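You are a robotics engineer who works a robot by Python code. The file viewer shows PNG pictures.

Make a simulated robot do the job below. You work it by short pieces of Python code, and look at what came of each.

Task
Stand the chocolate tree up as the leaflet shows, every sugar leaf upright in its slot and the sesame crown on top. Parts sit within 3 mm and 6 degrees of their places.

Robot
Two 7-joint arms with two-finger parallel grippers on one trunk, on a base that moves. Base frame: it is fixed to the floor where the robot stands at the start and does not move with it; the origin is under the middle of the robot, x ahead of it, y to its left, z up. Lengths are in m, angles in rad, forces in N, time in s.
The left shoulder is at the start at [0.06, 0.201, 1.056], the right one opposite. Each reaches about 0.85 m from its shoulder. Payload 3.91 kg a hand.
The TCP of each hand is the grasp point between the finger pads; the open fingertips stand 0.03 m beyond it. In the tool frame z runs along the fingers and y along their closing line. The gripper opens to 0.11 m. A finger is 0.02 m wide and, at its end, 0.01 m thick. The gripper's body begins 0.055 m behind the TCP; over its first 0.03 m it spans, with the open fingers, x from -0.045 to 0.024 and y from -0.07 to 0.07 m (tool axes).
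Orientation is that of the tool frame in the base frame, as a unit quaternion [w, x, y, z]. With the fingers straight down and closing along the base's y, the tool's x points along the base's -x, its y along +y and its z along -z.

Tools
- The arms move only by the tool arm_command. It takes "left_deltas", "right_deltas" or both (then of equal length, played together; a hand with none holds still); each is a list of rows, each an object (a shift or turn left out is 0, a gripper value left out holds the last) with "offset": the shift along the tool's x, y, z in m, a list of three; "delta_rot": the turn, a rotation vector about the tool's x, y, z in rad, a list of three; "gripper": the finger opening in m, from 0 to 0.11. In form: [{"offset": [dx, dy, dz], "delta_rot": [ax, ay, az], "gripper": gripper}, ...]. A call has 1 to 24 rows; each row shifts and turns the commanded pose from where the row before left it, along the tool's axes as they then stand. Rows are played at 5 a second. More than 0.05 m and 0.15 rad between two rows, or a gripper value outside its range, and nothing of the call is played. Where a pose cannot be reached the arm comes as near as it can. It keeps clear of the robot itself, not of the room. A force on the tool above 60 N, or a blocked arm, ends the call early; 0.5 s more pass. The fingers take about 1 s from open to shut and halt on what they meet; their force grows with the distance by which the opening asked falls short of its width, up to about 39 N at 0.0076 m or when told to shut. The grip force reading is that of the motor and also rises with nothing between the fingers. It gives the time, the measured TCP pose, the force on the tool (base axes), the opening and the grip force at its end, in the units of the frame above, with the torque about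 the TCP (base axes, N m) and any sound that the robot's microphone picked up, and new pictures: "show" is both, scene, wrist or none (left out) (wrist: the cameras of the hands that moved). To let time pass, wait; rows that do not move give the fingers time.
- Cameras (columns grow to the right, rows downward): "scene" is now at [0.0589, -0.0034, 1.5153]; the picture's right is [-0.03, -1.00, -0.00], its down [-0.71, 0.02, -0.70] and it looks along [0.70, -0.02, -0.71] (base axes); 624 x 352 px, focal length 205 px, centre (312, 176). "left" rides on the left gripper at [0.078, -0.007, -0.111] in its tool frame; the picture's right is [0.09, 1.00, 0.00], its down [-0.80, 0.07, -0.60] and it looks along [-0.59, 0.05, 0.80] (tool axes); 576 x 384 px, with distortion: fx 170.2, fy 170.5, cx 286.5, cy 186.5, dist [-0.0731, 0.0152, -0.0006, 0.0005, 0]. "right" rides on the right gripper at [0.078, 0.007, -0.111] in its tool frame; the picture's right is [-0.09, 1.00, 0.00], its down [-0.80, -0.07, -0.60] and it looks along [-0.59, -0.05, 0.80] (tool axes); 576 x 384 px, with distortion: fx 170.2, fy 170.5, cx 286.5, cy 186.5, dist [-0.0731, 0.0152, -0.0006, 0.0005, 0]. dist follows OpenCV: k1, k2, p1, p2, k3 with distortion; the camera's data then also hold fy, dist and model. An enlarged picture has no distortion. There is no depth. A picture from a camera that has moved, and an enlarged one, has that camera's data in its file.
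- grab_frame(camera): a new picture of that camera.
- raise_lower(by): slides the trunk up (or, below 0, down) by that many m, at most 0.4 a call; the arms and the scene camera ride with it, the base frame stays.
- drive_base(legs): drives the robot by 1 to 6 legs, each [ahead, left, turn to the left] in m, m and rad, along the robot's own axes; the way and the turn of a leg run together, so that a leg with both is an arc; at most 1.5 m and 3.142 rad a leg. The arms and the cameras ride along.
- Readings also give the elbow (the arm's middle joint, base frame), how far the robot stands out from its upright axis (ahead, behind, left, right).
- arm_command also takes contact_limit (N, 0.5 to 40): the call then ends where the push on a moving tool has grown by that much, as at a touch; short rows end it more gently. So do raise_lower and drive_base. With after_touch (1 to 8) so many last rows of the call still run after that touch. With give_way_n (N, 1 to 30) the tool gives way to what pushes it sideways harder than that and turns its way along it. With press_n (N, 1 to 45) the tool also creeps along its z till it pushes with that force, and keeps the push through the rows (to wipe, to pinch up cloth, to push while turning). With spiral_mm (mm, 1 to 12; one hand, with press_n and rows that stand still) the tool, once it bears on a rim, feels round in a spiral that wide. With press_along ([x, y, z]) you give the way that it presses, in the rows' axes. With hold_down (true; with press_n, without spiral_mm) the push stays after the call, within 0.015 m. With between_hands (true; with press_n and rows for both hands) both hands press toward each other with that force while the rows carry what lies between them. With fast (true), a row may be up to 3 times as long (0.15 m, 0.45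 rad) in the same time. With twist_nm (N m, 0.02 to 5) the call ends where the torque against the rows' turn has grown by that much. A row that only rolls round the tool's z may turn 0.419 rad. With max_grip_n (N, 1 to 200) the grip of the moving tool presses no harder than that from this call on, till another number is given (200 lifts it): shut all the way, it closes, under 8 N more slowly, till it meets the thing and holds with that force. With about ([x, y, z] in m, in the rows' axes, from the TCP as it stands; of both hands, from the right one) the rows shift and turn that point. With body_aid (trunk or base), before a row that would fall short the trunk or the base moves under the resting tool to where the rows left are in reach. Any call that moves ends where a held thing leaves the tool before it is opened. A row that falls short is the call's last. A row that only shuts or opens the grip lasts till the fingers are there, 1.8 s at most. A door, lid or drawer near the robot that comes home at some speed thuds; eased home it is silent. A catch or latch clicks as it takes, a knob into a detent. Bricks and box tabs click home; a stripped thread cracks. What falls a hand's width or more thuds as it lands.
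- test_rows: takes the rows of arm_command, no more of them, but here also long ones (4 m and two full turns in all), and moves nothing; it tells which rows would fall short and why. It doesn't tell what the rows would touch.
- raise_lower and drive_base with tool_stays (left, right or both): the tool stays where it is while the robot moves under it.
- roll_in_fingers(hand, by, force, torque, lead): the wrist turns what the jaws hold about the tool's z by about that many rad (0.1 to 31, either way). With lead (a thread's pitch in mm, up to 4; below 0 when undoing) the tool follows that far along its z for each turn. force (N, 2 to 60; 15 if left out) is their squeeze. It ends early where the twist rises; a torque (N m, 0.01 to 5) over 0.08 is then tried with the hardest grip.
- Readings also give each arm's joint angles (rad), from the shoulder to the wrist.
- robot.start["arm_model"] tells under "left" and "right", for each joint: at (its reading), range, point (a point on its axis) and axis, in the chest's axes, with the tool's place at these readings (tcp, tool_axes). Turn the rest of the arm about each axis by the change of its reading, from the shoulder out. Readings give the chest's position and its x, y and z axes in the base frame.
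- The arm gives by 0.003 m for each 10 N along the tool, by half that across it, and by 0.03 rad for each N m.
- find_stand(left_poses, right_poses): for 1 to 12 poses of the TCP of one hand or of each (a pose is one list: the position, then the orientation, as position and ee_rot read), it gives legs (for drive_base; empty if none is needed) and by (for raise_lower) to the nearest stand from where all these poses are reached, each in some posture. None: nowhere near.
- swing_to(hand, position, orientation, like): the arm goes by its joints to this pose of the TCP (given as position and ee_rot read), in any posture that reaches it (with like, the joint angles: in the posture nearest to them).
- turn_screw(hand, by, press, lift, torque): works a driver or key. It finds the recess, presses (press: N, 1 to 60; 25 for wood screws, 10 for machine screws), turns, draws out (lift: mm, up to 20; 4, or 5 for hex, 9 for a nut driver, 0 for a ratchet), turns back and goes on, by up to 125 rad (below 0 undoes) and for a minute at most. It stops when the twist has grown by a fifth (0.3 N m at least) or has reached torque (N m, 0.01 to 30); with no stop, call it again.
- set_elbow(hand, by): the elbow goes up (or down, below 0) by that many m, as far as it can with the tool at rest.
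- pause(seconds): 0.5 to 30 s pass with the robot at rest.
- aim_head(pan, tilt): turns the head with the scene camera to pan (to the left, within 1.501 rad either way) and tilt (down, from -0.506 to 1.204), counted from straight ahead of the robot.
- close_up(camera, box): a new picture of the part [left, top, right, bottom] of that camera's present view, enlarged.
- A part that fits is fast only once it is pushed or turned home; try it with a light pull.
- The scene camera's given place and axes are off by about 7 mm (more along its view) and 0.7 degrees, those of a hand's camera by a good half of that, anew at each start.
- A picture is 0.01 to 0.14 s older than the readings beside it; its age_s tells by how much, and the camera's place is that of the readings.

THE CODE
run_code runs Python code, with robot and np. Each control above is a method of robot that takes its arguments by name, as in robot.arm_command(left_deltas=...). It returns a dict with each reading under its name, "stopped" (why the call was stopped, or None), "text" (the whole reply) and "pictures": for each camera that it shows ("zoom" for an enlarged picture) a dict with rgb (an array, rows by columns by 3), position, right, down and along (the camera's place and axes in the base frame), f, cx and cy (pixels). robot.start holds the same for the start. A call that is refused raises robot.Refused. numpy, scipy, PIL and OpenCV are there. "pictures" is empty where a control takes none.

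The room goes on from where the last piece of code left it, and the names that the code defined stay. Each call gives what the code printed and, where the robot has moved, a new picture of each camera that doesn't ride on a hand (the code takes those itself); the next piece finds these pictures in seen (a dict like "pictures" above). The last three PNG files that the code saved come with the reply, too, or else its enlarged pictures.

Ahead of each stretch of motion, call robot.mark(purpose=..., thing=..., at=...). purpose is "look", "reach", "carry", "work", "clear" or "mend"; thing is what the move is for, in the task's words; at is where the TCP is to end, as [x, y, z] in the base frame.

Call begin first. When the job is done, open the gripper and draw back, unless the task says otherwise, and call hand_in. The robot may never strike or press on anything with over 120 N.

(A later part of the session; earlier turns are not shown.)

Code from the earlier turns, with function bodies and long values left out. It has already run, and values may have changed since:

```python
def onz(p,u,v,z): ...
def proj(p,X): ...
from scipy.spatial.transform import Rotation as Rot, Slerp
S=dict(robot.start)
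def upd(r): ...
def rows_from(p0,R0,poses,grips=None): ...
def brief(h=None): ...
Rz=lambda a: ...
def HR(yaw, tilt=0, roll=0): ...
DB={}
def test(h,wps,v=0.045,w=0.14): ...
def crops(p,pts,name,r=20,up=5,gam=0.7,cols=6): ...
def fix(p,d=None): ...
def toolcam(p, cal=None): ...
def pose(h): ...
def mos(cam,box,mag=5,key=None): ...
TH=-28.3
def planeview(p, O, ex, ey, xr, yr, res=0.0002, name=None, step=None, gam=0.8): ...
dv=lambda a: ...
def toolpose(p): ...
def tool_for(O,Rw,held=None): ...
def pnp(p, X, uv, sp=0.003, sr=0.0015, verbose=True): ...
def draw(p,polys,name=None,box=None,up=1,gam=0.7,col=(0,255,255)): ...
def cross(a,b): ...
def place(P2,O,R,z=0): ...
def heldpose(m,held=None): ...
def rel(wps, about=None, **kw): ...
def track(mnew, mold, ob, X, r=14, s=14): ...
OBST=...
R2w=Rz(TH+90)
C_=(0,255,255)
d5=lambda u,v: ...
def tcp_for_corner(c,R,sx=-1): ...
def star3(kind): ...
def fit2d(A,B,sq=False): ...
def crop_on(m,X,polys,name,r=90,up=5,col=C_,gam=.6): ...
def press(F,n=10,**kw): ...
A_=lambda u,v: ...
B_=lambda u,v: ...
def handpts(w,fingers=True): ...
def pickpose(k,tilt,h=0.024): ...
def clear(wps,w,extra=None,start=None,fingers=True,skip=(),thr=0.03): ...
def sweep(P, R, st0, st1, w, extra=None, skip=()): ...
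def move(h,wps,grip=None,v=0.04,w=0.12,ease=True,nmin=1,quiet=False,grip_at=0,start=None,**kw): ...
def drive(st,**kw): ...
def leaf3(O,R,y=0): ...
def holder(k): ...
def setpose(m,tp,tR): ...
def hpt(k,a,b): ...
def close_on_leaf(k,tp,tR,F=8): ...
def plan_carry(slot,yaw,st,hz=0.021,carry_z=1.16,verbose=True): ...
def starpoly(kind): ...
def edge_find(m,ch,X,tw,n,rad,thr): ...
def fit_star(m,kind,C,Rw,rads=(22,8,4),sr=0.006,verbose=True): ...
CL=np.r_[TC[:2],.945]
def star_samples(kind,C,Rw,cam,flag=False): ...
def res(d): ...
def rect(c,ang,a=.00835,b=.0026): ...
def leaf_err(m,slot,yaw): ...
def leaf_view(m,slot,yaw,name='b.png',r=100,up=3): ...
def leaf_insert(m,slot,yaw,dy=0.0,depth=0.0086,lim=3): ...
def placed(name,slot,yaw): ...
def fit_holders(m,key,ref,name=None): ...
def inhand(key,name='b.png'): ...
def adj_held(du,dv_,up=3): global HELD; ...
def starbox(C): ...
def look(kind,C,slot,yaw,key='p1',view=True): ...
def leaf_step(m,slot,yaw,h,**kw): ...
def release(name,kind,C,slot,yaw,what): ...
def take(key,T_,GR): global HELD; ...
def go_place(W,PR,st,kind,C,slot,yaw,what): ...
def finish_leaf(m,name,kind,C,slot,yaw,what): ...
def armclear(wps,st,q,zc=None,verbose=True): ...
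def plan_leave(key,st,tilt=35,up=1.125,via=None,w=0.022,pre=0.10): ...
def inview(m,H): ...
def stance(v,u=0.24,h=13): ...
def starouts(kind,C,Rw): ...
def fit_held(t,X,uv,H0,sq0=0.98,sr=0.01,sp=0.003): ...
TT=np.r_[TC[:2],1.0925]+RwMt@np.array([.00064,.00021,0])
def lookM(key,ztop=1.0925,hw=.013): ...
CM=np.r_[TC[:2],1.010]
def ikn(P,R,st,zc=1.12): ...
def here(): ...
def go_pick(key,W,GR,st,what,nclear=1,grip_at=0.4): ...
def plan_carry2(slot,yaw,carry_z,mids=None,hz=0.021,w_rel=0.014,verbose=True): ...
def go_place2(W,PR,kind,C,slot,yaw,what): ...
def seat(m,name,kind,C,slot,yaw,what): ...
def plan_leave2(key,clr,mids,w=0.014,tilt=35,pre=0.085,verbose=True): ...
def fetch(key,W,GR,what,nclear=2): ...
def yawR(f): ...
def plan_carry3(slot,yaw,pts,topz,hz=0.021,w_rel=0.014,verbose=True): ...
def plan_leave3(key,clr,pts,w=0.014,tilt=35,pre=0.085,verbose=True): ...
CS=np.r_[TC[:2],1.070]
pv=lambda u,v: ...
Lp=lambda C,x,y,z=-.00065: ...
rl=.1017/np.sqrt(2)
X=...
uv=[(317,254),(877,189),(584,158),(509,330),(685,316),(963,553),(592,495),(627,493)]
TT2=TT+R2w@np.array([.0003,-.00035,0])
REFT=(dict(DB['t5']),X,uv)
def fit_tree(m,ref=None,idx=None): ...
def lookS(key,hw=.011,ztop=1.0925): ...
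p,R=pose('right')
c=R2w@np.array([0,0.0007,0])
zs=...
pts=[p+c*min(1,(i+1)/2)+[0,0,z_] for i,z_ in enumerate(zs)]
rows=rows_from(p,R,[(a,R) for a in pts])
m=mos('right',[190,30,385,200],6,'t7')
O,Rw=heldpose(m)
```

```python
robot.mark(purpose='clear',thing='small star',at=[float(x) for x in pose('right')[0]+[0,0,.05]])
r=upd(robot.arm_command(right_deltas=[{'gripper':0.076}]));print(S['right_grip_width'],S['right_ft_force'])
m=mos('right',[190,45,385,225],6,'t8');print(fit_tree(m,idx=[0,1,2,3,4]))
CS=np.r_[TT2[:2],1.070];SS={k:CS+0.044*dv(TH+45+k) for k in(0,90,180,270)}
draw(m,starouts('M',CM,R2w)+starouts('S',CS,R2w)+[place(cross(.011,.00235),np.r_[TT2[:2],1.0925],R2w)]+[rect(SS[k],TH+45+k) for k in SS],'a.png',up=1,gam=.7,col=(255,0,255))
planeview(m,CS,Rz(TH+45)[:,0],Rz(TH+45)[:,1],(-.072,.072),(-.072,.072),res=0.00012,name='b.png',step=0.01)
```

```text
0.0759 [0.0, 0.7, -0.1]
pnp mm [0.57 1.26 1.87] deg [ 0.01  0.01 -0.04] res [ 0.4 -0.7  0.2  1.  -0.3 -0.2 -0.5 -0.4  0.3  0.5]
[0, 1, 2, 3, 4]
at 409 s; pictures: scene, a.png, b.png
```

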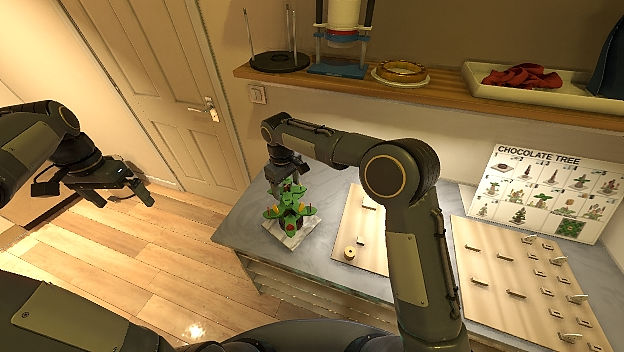

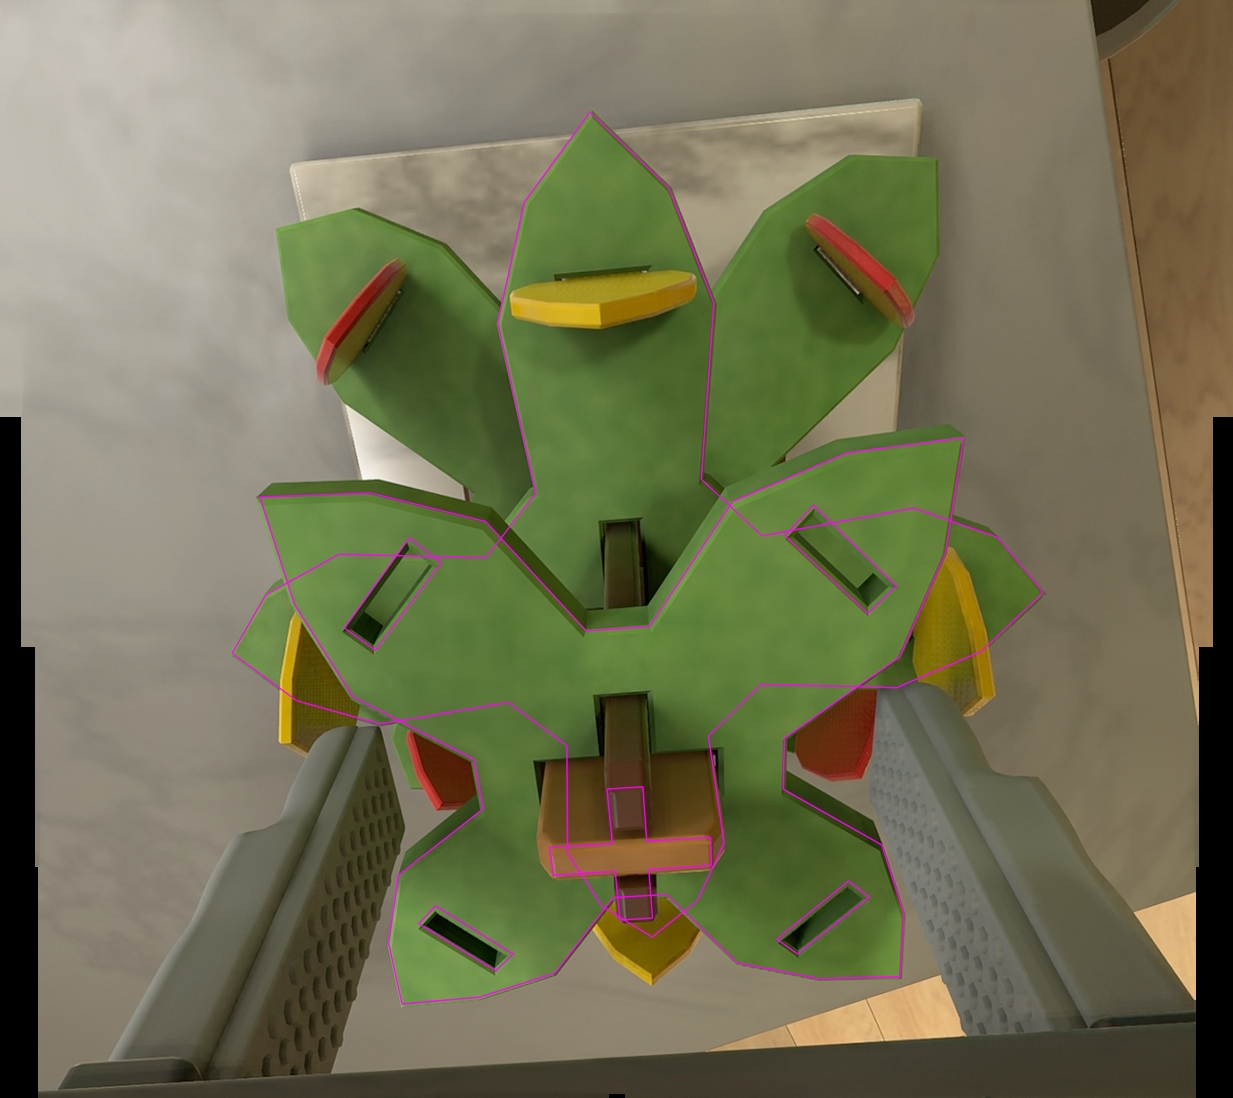

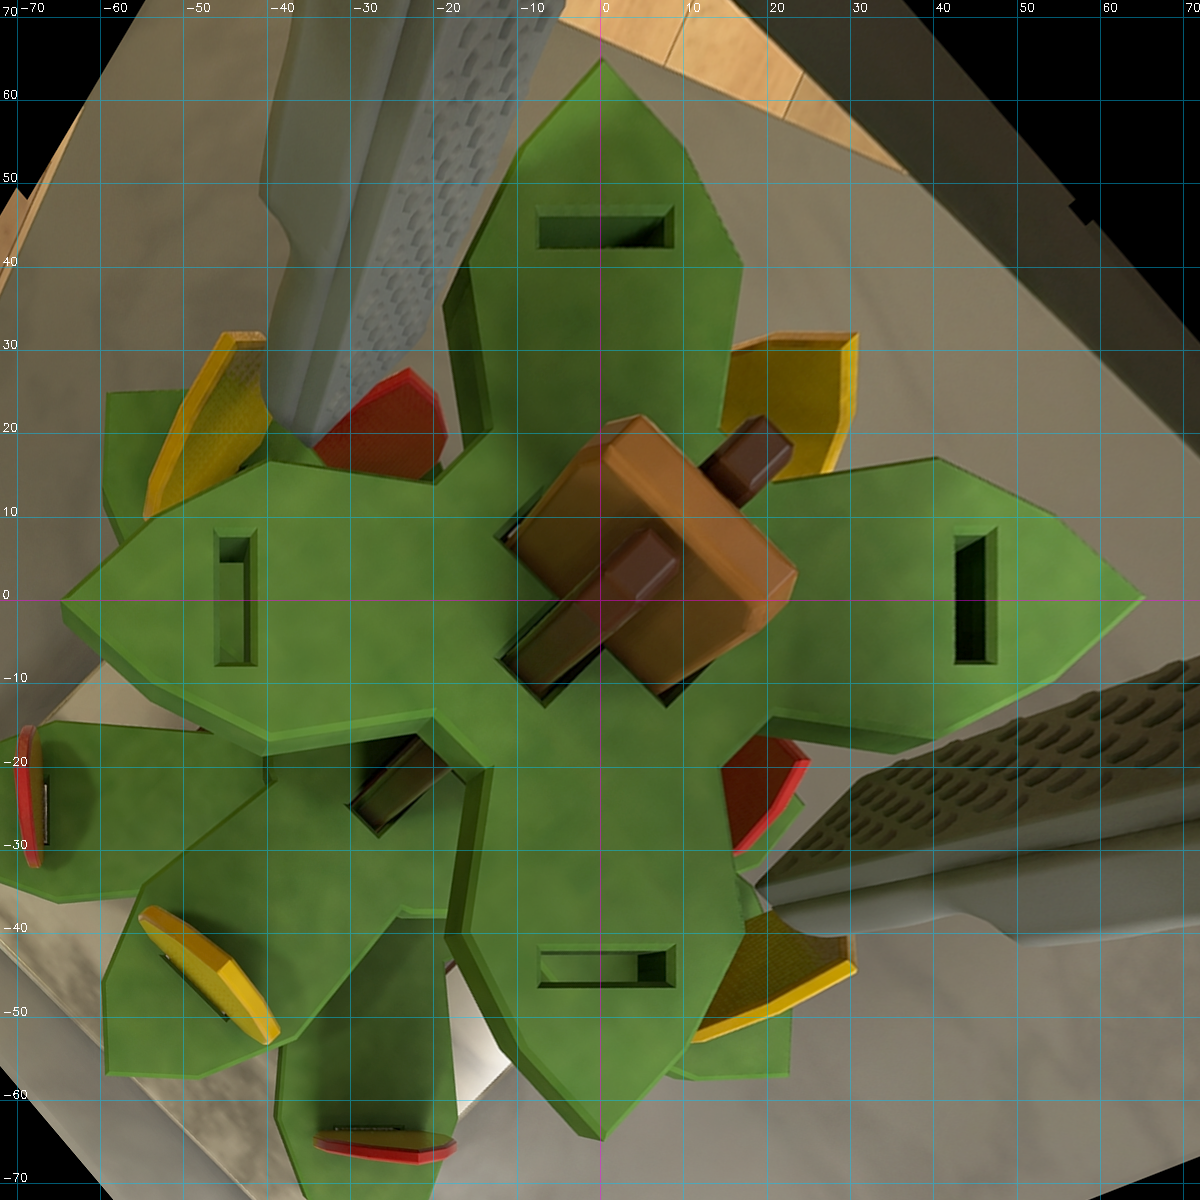

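```python
CS=np.r_[TT2[:2],1.071];SS={k:CS+0.044*dv(TH+45+k) for k in(0,90,180,270)};OBST['starS']=star3('S')@R2w.T+CS-[0,0,.01]
uvS=[(258,497),(964,437),(391,596),(840,560),(466,940),(823,918),(591,112),(276,229),(938,158),(624,693)]
zS=[1.0705,1.0705,1.071,1.071,1.071,1.071,1.0095,0.9445,0.9445,1.071]
REFS=(dict(DB['t8']),[onz(DB['t8'],u,v,z_) for (u,v),z_ in zip(uvS,zS)],uvS)
cC=np.array([0.681,0.2775,0.901]);Rc=HR(32,0);Gc=cC+[0,0,-.018+.0297]
p,R=pose('right');sl=Slerp([0,1],Rot.from_matrix([R,Rc]))
W=[(p+[0,0,.04],R),(p+[-0.02,-0.06,.045],R),(np.array([0.70,0.335,1.06]),sl(.7).as_matrix()),(Gc+[0,0.005,.08],Rc),(Gc+[0,0,.036],Rc)]
clear(W,0.076);clear(W[3:]+[(Gc,Rc)],0.062,start=W[2]);armclear([(p,R)]+W+[(Gc,Rc)],here(),np.array(S['right_joint angles']));test('right',W+[(Gc,Rc)])
```

```text
33 {'starS': (0.0032, 0, [0.01, 0.038, 0.022]), 'yelC': (0.015, 0, [-0.001, -0.049, 0.03]), 'table': (0.0527, 32), 'plate2': (0.0265, 3, [-0.004, 0.038, 0.03]), 'cap': (0.0201, 32, [0.007, 0.038, 0.03])}
15 {'table': (0.0167, 14), 'cap': (0.0029, 13, [0.007, 0.031, 0.027])}
   [-0.58  0.89  0.09  1.01 -0.36  1.47 -0.13] e 0.000 m 0.53 [(0.55, 1.37), (0.6, 1.36), (0.7, 1.34), (0.7, 1.27)]
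   [-0.53  0.7   0.09  1.28 -0.36  1.39 -0.14] e 0.000 m 0.62 [(0.54, 1.4), (0.58, 1.38), (0.69, 1.34), (0.69, 1.27)]
   [-0.44  0.45 -0.03  1.85 -0.36  1.02  0.14] e 0.000 m 0.80 [(0.5, 1.43), (0.55, 1.38), (0.65, 1.27), (0.65, 1.2)]
   [-0.37  0.45 -0.13  2.07 -0.42  0.76  0.24] e 0.000 m 0.58 [(0.51, 1.42), (0.55, 1.35), (0.64, 1.2), (0.64, 1.13)]
   [-0.34  0.56 -0.16  2.1  -0.46  0.6   0.26] e 0.000 m 0.55 [(0.54, 1.41), (0.57, 1.33), (0.64, 1.15), (0.64, 1.08)]
   [-0.33  0.67 -0.2   2.11 -0.49  0.49  0.29] e 0.000 m 0.54 [(0.56, 1.39), (0.59, 1.31), (0.64, 1.12), (0.64, 1.05)]
arm axis to shelf (np.float64(0.192), array([0.767, 0.513, 1.298]), array([0.768, 0.512, 1.133]))
every row is in reach
at 409 s; pictures: scene
```

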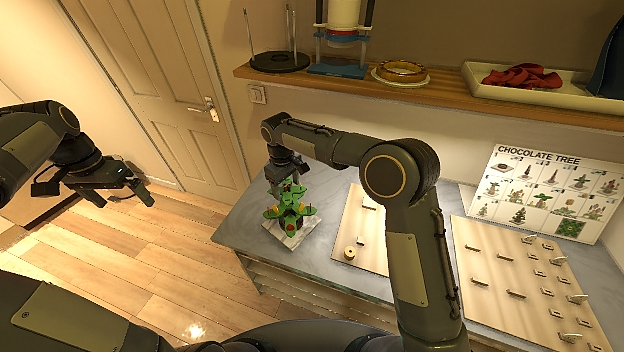

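```python
r=move('right',W[:2],v=0.025,quiet=True)
robot.mark(purpose='reach',thing='cap',at=[float(x) for x in Gc])
r=move('right',W[2:],v=0.035,w=0.11,grip=0.062,grip_at=0.3)
m=mos('right',[235,110,345,215],6,'c1')
def circ(C,r,Rw=np.eye(3),n=48): t=np.linspace(0,2*np.pi,n+1);return place(np.c_[r*np.cos(t),r*np.sin(t)],C,Rw)
draw(m,[circ(cC,.0187),circ(cC-[0,0,.033],.0187)],'b.png',up=1.5,gam=.8,col=(255,0,255))
im=planeview(m,cC,Rz(32)[:,0],Rz(32)[:,1],(-.04,.04),(-.04,.04),res=0.00008,name='a.png',step=0.005)
```

```text
F [-1.1, 0.2, 1.2] w 0.0645 g 0.1 J [-0.34, 0.56, -0.16, 2.11, -0.46, 0.59, 0.27] stop  | p [0.6806 0.2758 0.9459] err [-0.4 -1.7 -2.8] [ 0.42  0.08 -0.11]
at 414 s; pictures: scene, b.png, a.png
```

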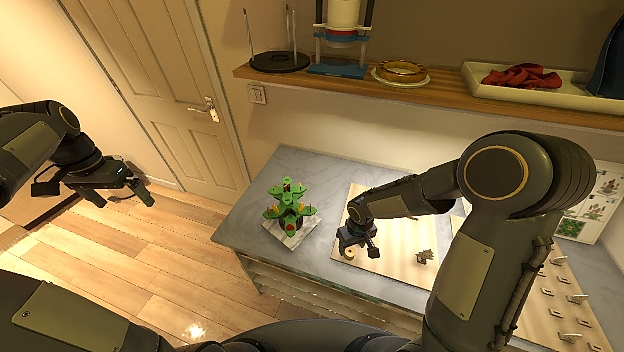

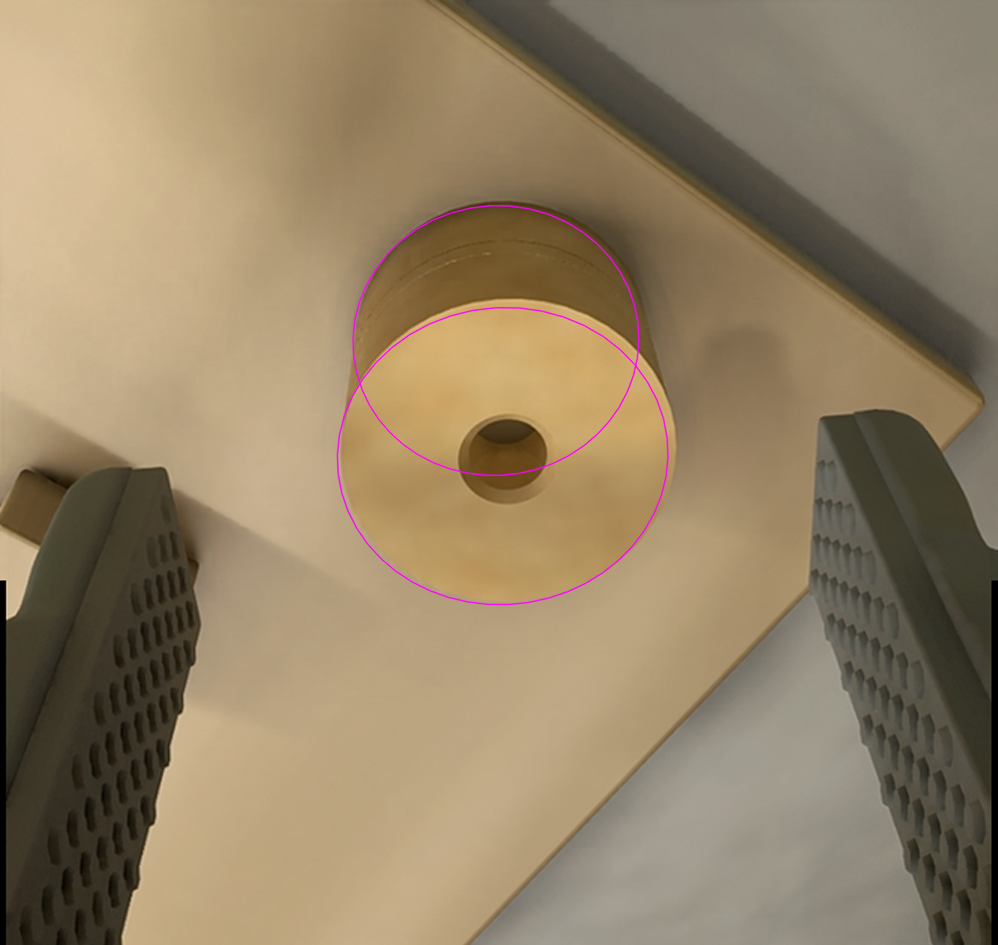

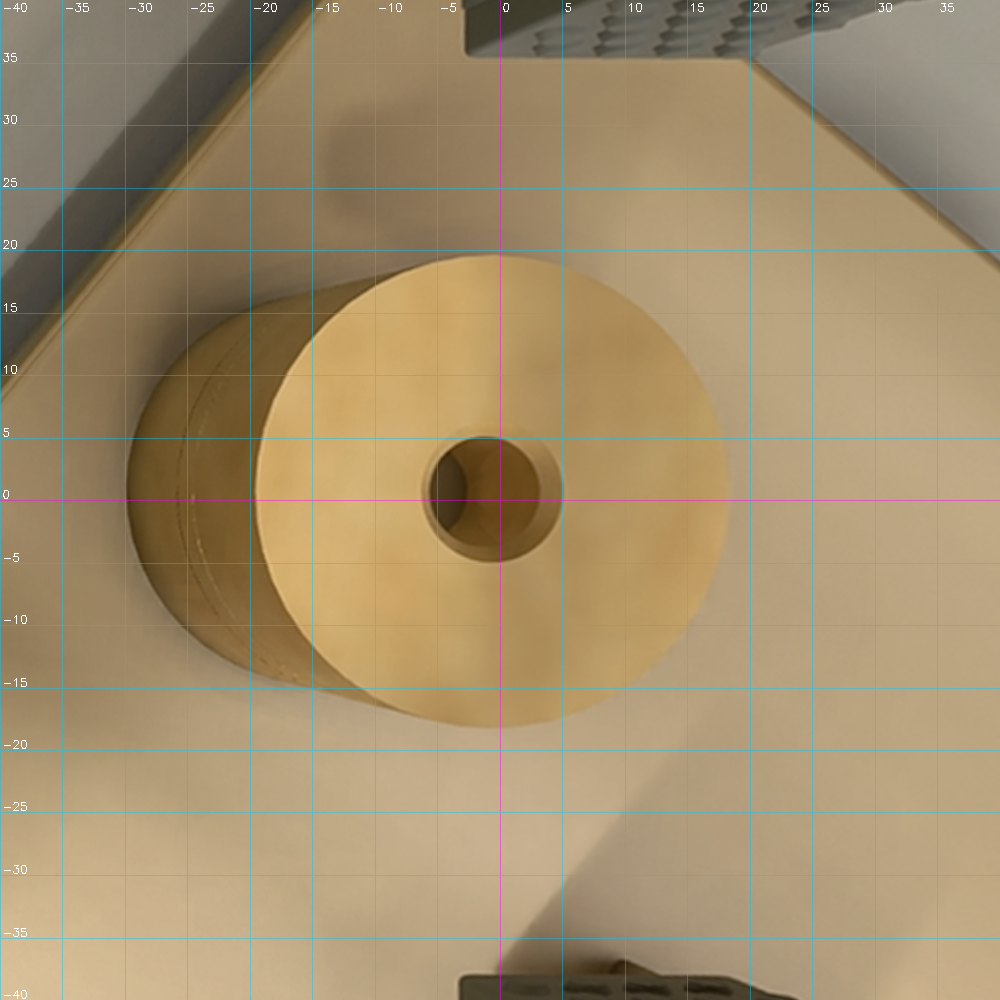

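```python
cC1=cC+Rz(32)@np.array([-.0006,.0007,-.0003]);Gc=cC1+[0,0,-.018+.0297];T_=toolpose(m)
r=move('right',[(Gc+[0,0,.02],Rc),(Gc,Rc)],start=T_,v=0.012,contact_limit=4,grip=0.054)
m=mos('right',[235,115,345,225],6,'c2')
im=planeview(m,cC1,Rz(32)[:,0],Rz(32)[:,1],(-.04,.04),(-.04,.04),res=0.0001,name='a.png',step=0.005)
tp,tR=toolpose(m);print((Rz(32).T@(tp-Gc)*1e3).round(2))
```

```text
F [-0.2, 0.9, 0.6] w 0.0555 g 0.1 J [-0.35, 0.67, -0.19, 2.11, -0.49, 0.5, 0.31] stop  | p [0.6806 0.2799 0.9141] err [0.5 2.1 1.7] [-0.4   0.23  0.22]
[1.52 1.53 1.68]
at 416 s; pictures: scene, a.png
```

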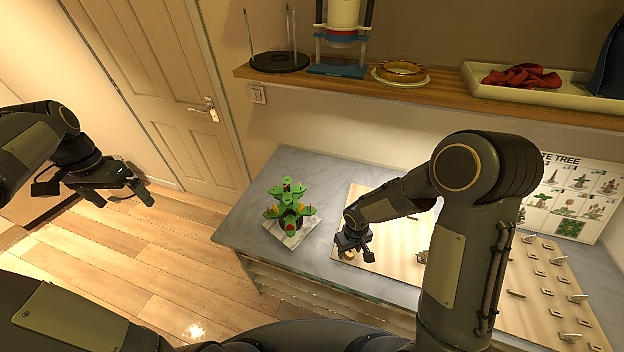

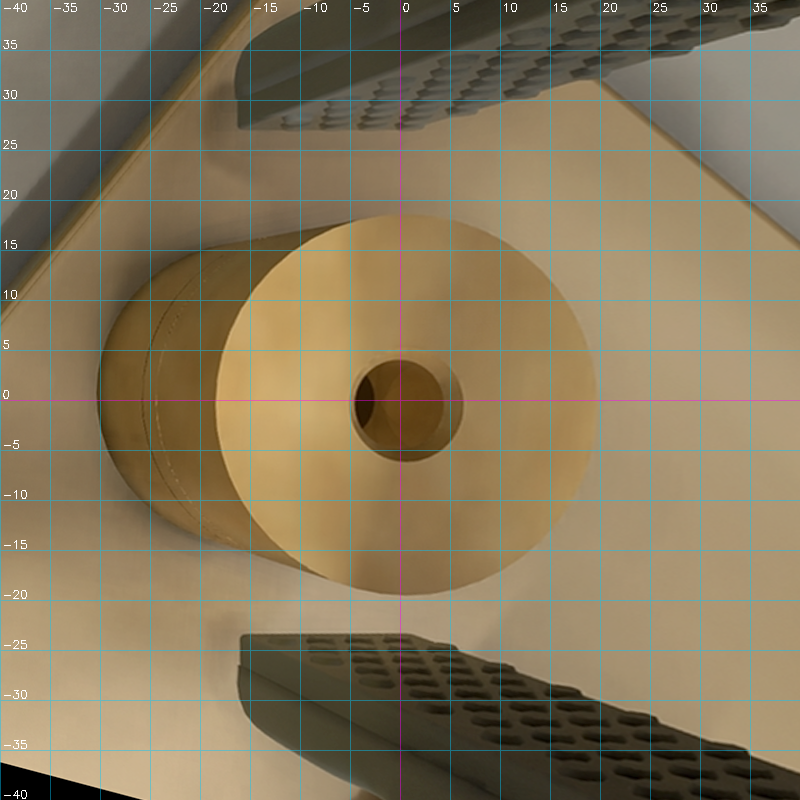

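```python
d=Rz(32)@np.array([-0.0009,-0.002,-0.001])
r=upd(robot.arm_command(right_deltas=[{'offset':[float(x) for x in tR.T@d],'gripper':0.046}],max_grip_n=10))
r=upd(robot.arm_command(right_deltas=[{'gripper':0.0}],max_grip_n=10));print('w',S['right_grip_width'],'g',S['right_grasp_force'],'F',S['right_ft_force'])
if 0.032<S['right_grip_width']<0.041:
    robot.mark(purpose='carry',thing='cap',at=[float(TT2[0]),float(TT2[1]),1.116])
    r=rel([[0,0,0.03]],v=0.012)
    m=mos('right',[235,115,345,225],6,'c3');t=toolcam(m)
    im=planeview(t,np.array([0,0,0.0297-.018]),np.array([-1.,0,0]),np.array([0,1.,0]),(-.04,.04),(-.04,.04),res=0.00008,name='a.png',step=0.005)
```

```text
w 0.0369 g 8.2 F [0.0, 0.4, -0.4]
F [0.9, 0.3, -0.6] w 0.0369 g 7.8 J [-0.35, 0.58, -0.17, 2.11, -0.47, 0.59, 0.28] stop  | p [0.6782 0.2775 0.9429] err [-2.   0.4  0.3] [-0.03  0.06 -0.05]
at 419 s; pictures: scene, a.png
```

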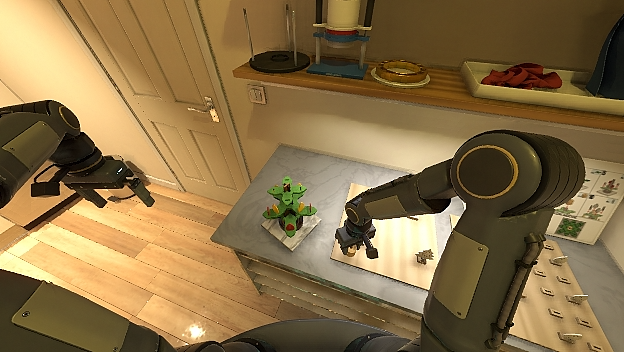

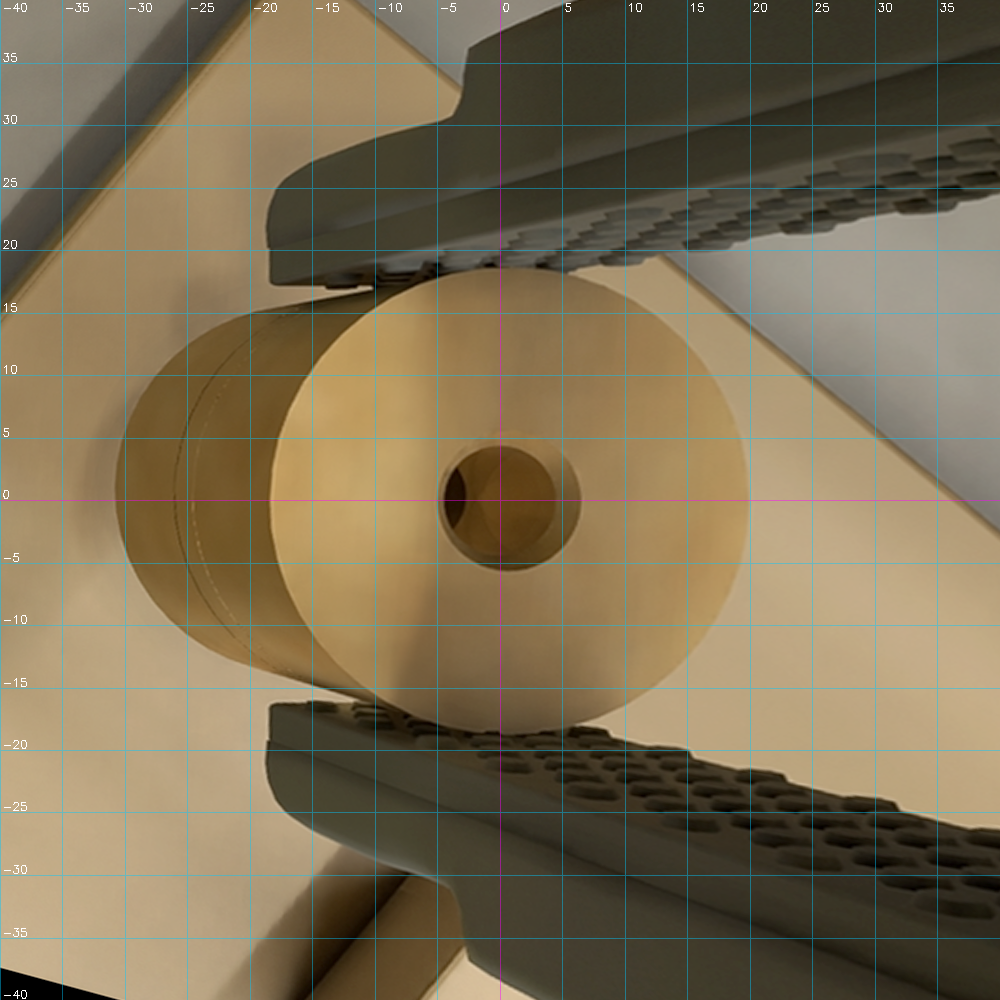

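```python
p,R=pose('right');HELD=(np.array([-0.0003,0,0.0110]),R.T@Rz(32));OBST.pop('cap',None)
CAPH=0.033;CAP3=np.vstack([circ(np.array([0,0,-z_]),.019) for z_ in np.linspace(0,CAPH,9)])
Pc,Rt=tool_for(np.r_[TT2[:2],1.0932+CAPH],R2w);sl=Slerp([0,1],Rot.from_matrix([R,Rt]));ex=CAP3@HELD[1].T+HELD[0]
W=[(p+[0.01,0.02,.07],sl(.1).as_matrix()),(np.array([0.735,0.41,1.155]),sl(.85).as_matrix()),(Pc+[0,0,.021],Rt),(Pc+[0,0,.008],Rt)]
o=clear(W,0.037,ex);test('right',W)
def lookC(key,idx=(0,1,2,3,6,7,8)):
    m=mos('right',[190,35,385,215],6,key);print(fit_tree(m,REFS,list(idx)))
    O,Rw=heldpose(m);B=O-CAPH*Rw[:,2];print('cap bottom rel trunk top',(R2w.T@(B-np.r_[TT2[:2],1.0932])*1e3).round(2),np.degrees(Rot.from_matrix(R2w.T@Rw).as_rotvec()).round(2))
    crop_on(m,B,[place(cross(.013,.003),np.r_[TT2[:2],1.0912],R2w),place(cross(.0144,.0044),CS,R2w),circ(B,.019,Rw),circ(O,.019,Rw)],'b.png',r=220,up=1.5,col=[C_,C_,(255,0,255),(255,0,255)],gam=.55);return m,B,Rw
if all(v[0]>0.015 for k,v in o.items() if not k.startswith('plate')) and min(o['plate1'][0],o['plate2'][0])>0.008:
    r=move('right',W,v=0.03,w=0.1);m,B,Rw=lookC('c4')
```

```text
33 {'table': (0.0329, 0), 'plate1': (0.011, 32, [0.018, 0.005, 0.044]), 'plate2': (0.012, 32, [0.002, -0.019, 0.044])}
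every row is in reach
F [-0.4, 0.2, -1.0] w 0.0369 g 7.9 J [-0.59, 0.89, 0.1, 0.97, -0.35, 1.52, -0.13] stop  | p [0.7694 0.5129 1.146 ] err [1.3 1.  0.7] [ 0.32 -0.13 -0.01]
pnp mm [ 0.36 -0.52 -2.18] deg [-0.12 -0.01  0.06] res [-0.9  4.7  5.   0.4 -0.5 -1.   3.6  0.2 -0.7 -0.4 -6.9 -2.7]
[0, 2, 3, 6, 7, 8]
cap bottom rel trunk top [ 1.21 -1.32  6.43] [-0.04 -0.25  0.05]
at 423 s; pictures: scene, b.png
```

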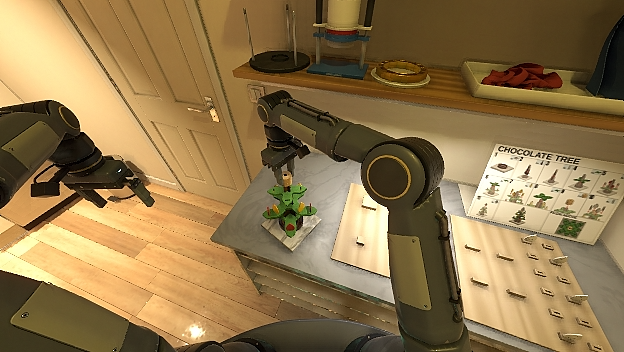

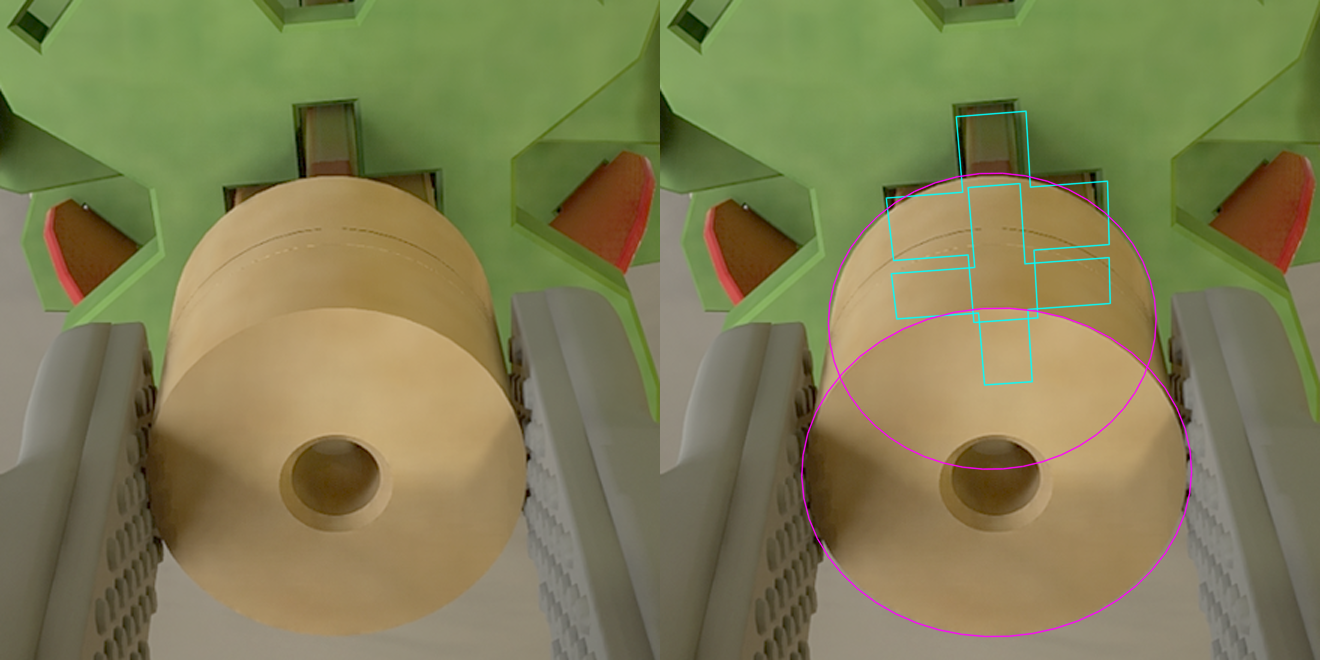

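```python
m=DB['c4'];fix(m)
draw(m,[np.array([x]) for x in REFS[1]]+starouts('S',CS,R2w),'a.png',up=1,gam=.7,col=(255,0,255))
crops(m,{str(i):tuple(proj(m,REFS[1][i])) for i in(0,1,2,3,6,7,8,9)},'b.png',r=30,up=5,cols=4)
print([proj(m,x).round(1).tolist() for x in REFS[1]])
```

```text
[[350.5, 473.2], [879.3, 425.2], [448.6, 552.0], [789.8, 522.0], [499.5, 844.9], [784.5, 823.6], [597.8, 181.2], [330.6, 277.0], [882.1, 217.6], [626.3, 631.1]]
at 423 s; pictures: a.png, b.png
```

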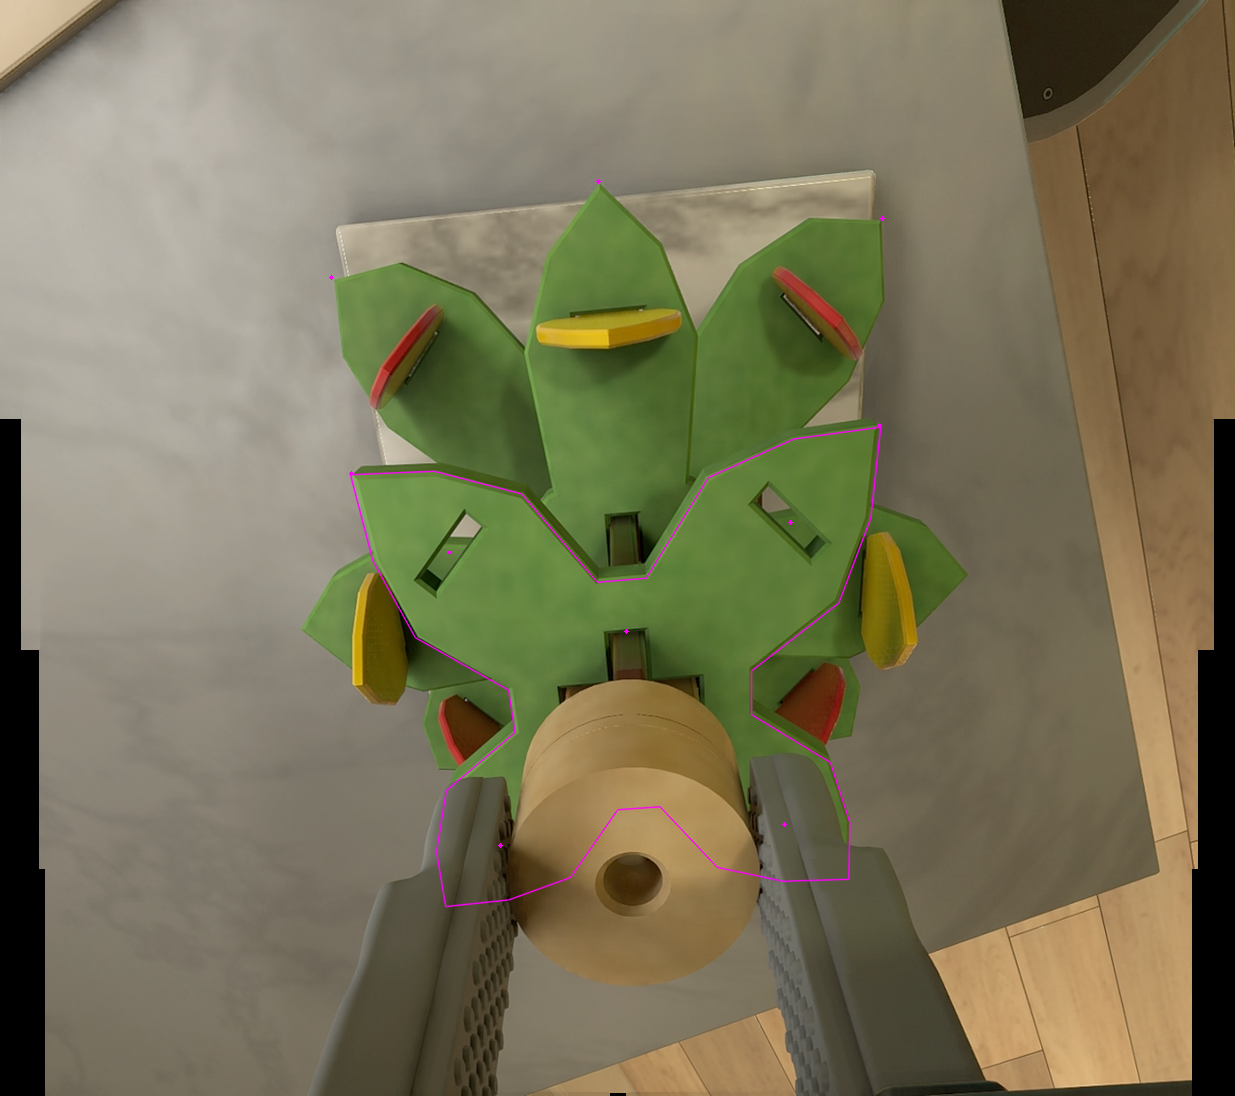

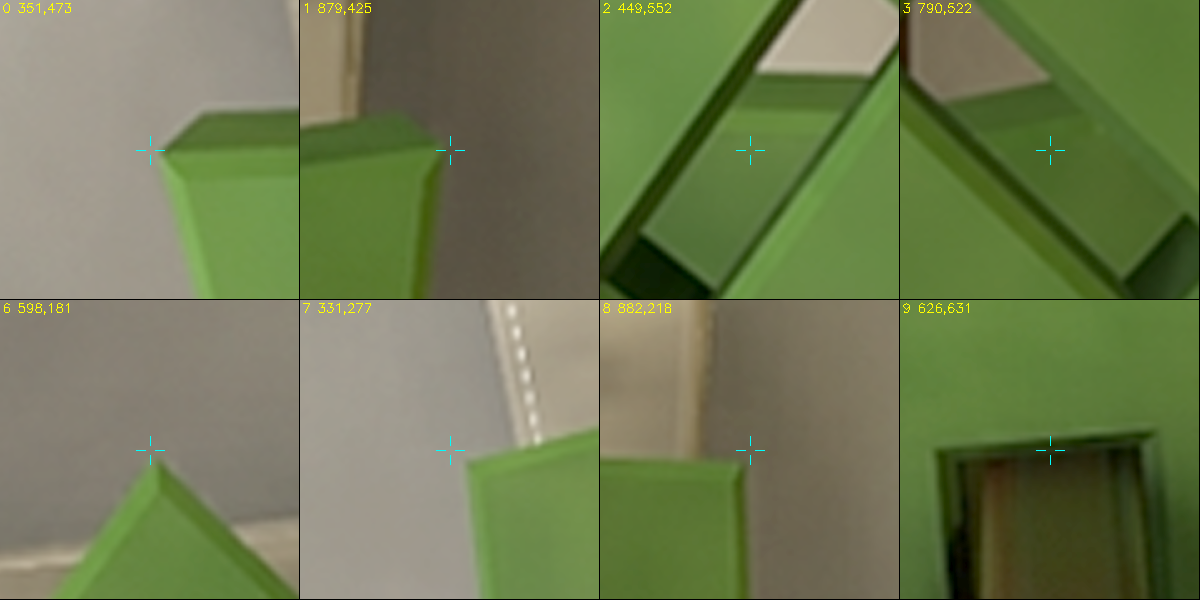

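```python
crops(DB['t8'],{str(i):uvS[i] for i in(0,1,2,3,6,7,8,9)},'b.png',r=30,up=5,cols=4)
```

```text
at 423 s; pictures: b.png
```

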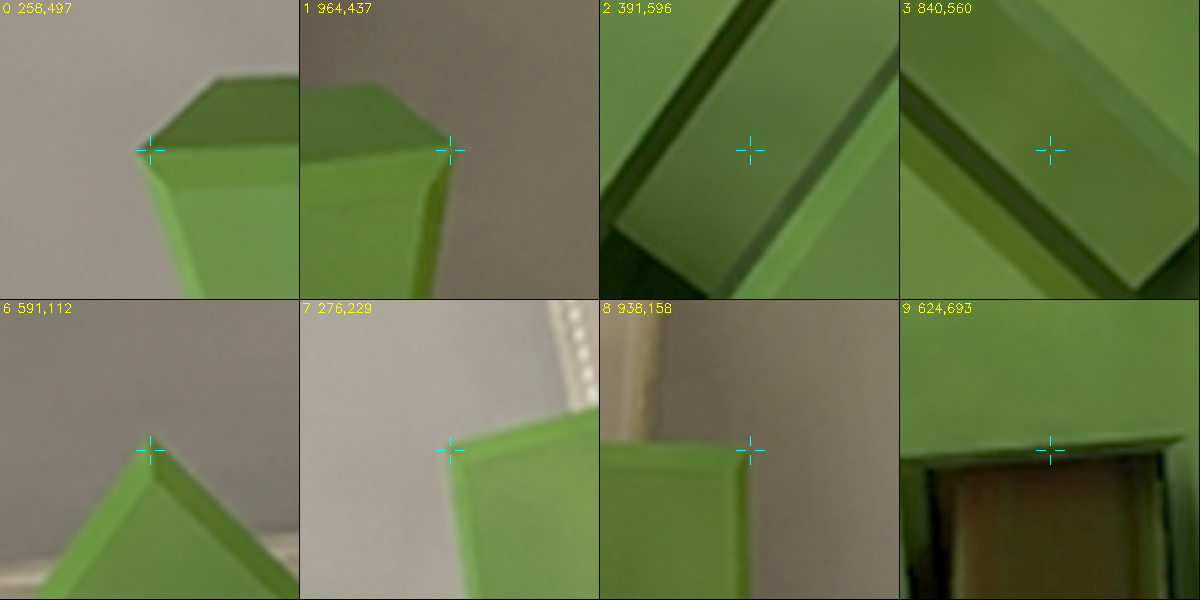

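```python
u8=[(254.8,496.8),(964.3,436.6),(591.4,109.2),(275.4,228),(938,156.8),(622.5,692.3)];z8=[1.0705,1.0705,1.0095,0.9445,0.9445,1.071]
X8=[onz(DB['t8'],u,v,z_) for (u,v),z_ in zip(u8,z8)]
u4=[(352.3,473.4),(878,425),(599.4,182.4),(333.8,279.5),(881.5,219.6),(625.3,629.1)]
m=DB['c4'];fix(m);pnp(m,X8,u4,sp=.003,sr=.001);REFC=(dict(m),X8,u4)
def capinfo(m):
    O,Rw=heldpose(m);B=O-CAPH*Rw[:,2];print('cap bottom rel trunk top',(R2w.T@(B-np.r_[TT2[:2],1.0932])*1e3).round(2),np.degrees(Rot.from_matrix(R2w.T@Rw).as_rotvec()).round(2))
    crop_on(m,B,[place(cross(.013,.003),np.r_[TT2[:2],1.0912],R2w),place(cross(.0144,.0044),CS,R2w),circ(B,.019,Rw),circ(O,.019,Rw)],'b.png',r=220,up=1.5,col=[C_,C_,(255,0,255),(255,0,255)],gam=.55);return B,Rw
B,Rw=capinfo(m)
```

```text
pnp mm [-0.06 -0.31  2.1 ] deg [-0.05  0.   -0.01] res [ 0.1  0.  -0.3  0.7  0.1  0.1 -0.4 -1.1 -0.5 -0.4  0.9  0.1]
cap bottom rel trunk top [ 1.33 -0.84 10.79] [ 0.01 -0.3  -0.03]
at 423 s; pictures: b.png
```

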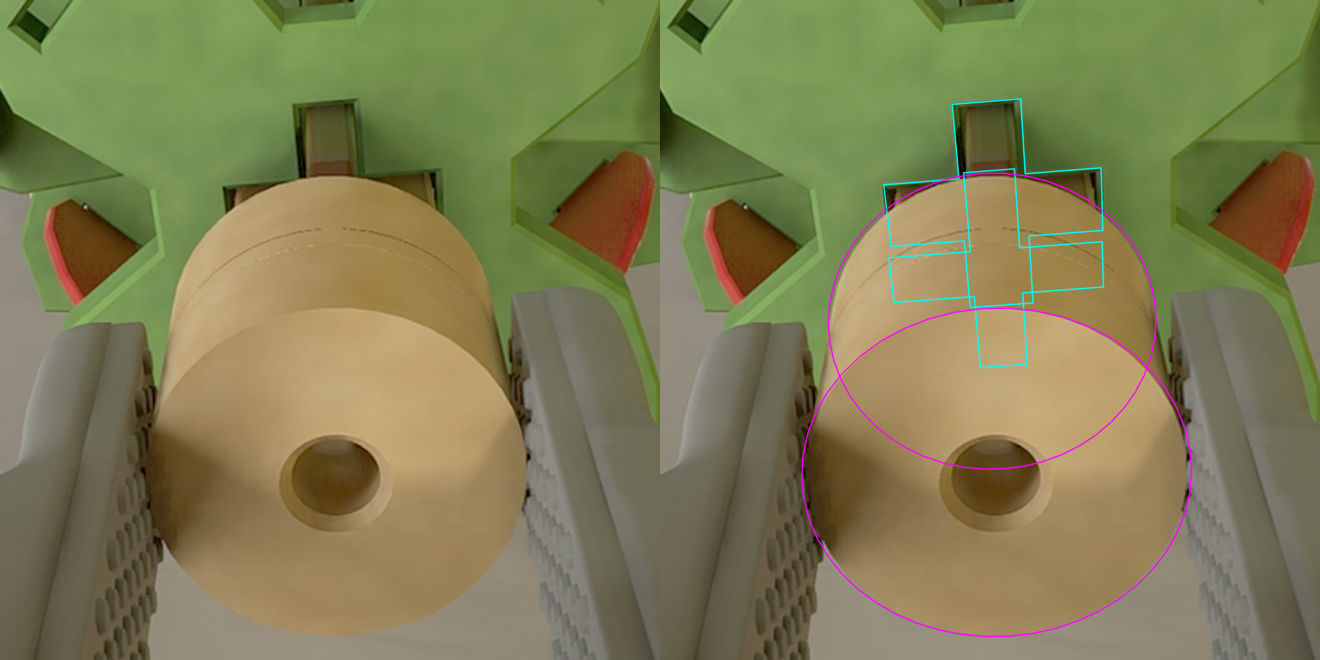

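```python
r=rel([np.r_[(TT2-B)[:2],-0.0088]],v=0.003,contact_limit=4)
m=mos('right',[190,35,385,215],6,'c5');print(fit_tree(m,REFC));B,Rw=capinfo(m)
```

```text
F [0.6, -0.4, -0.2] w 0.0369 g 7.6 J [-0.59, 0.89, 0.1, 1.0, -0.36, 1.48, -0.12] stop  | p [0.7678 0.5116 1.1361] err [-0.3 -0.6 -1.1] [-0.02 -0.05 -0.14]
pnp mm [-0.08  0.11  2.93] deg [-0.   -0.02  0.04] res [ 0.8  0.5  0.3 -0.6  0.1 -0.  -1.   1.   0.3 -0.3 -1.  -0.2]
[0, 1, 2, 3, 4, 5]
cap bottom rel trunk top [-0.11  0.23  1.81] [-0.04 -0.36 -0.12]
at 424 s; pictures: scene, b.png
```

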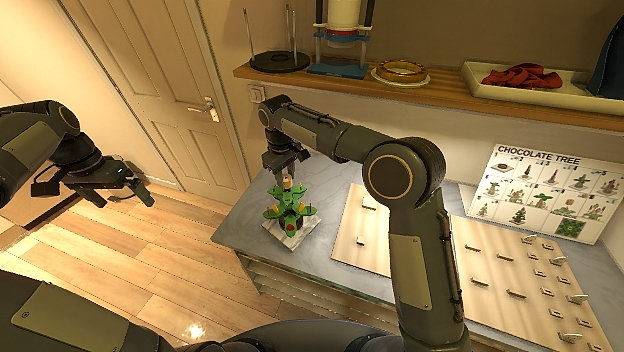

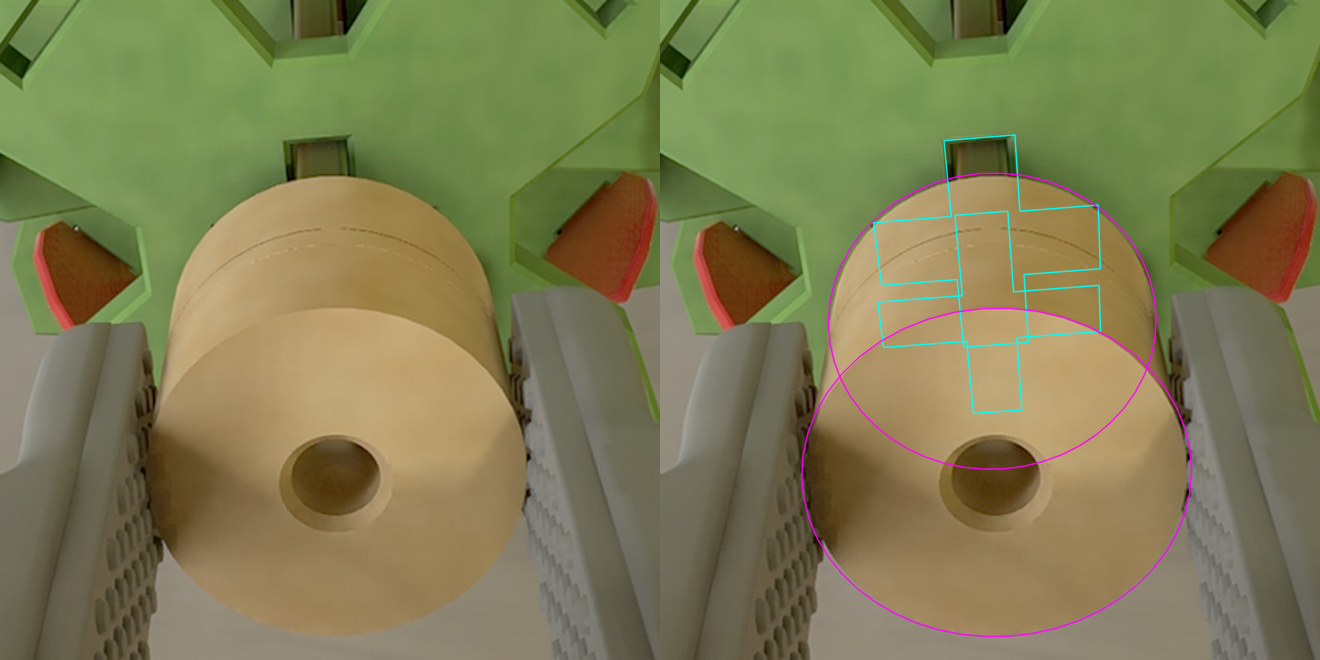

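```python
p,R=pose('right')
zs=-np.cumsum([.9,1,1,1.1,1.2,1.5,1.8,1.8,1.8,1.6,1.4,1.3,1.2,1.2,1.1,1.1,1.1,1.1,1.1,1.1,1.1,1.1,1.1])*1e-3;print(zs[-1])
rows=rows_from(p,R,[(p+[0,0,z_],R) for z_ in zs])
r=upd(robot.arm_command(right_deltas=rows,contact_limit=4));brief('right');print([l for l in r['text'].split('\n') if 'sound' in l.lower() or 'heard' in l.lower()])
m=mos('right',[190,35,385,215],6,'c6');print(fit_tree(m,REFC,[0,1,2,3,4]));B,Rw=capinfo(m)
```

```text
-0.028700000000000014
right p [0.7677, 0.5113, 1.1228] q [-0.002, -0.513, 0.858, -0.002] F [0.1, 0.3, -2.1] M [0.0, -0.02, 0.02] w 0.0369 g 7.3 J [-0.578, 0.894, 0.094, 1.04, -0.358, 1.442, -0.119] el [0.5858, 0.2563, 1.3681]
t 427.4 stopped stopped in row 14 (right hand): the force on the tool changed by as much as was asked; the commanded pose now lies on the row's line, as far along as the tool got base [0.2845, 0.3321, 0.225] chest [0.2858, 0.3303, 1.121]
[]
pnp mm [0.28 0.14 1.36] deg [-0.02 -0.03  0.02] res [ 0.8  0.3  0.4 -0.4 -0.8  0.2 -0.8 -0.2]
[0, 1, 2, 3]
cap bottom rel trunk top [ -0.28  -0.32 -13.51] [ 0.   -0.33 -0.01]
at 427 s; pictures: scene, b.png
```

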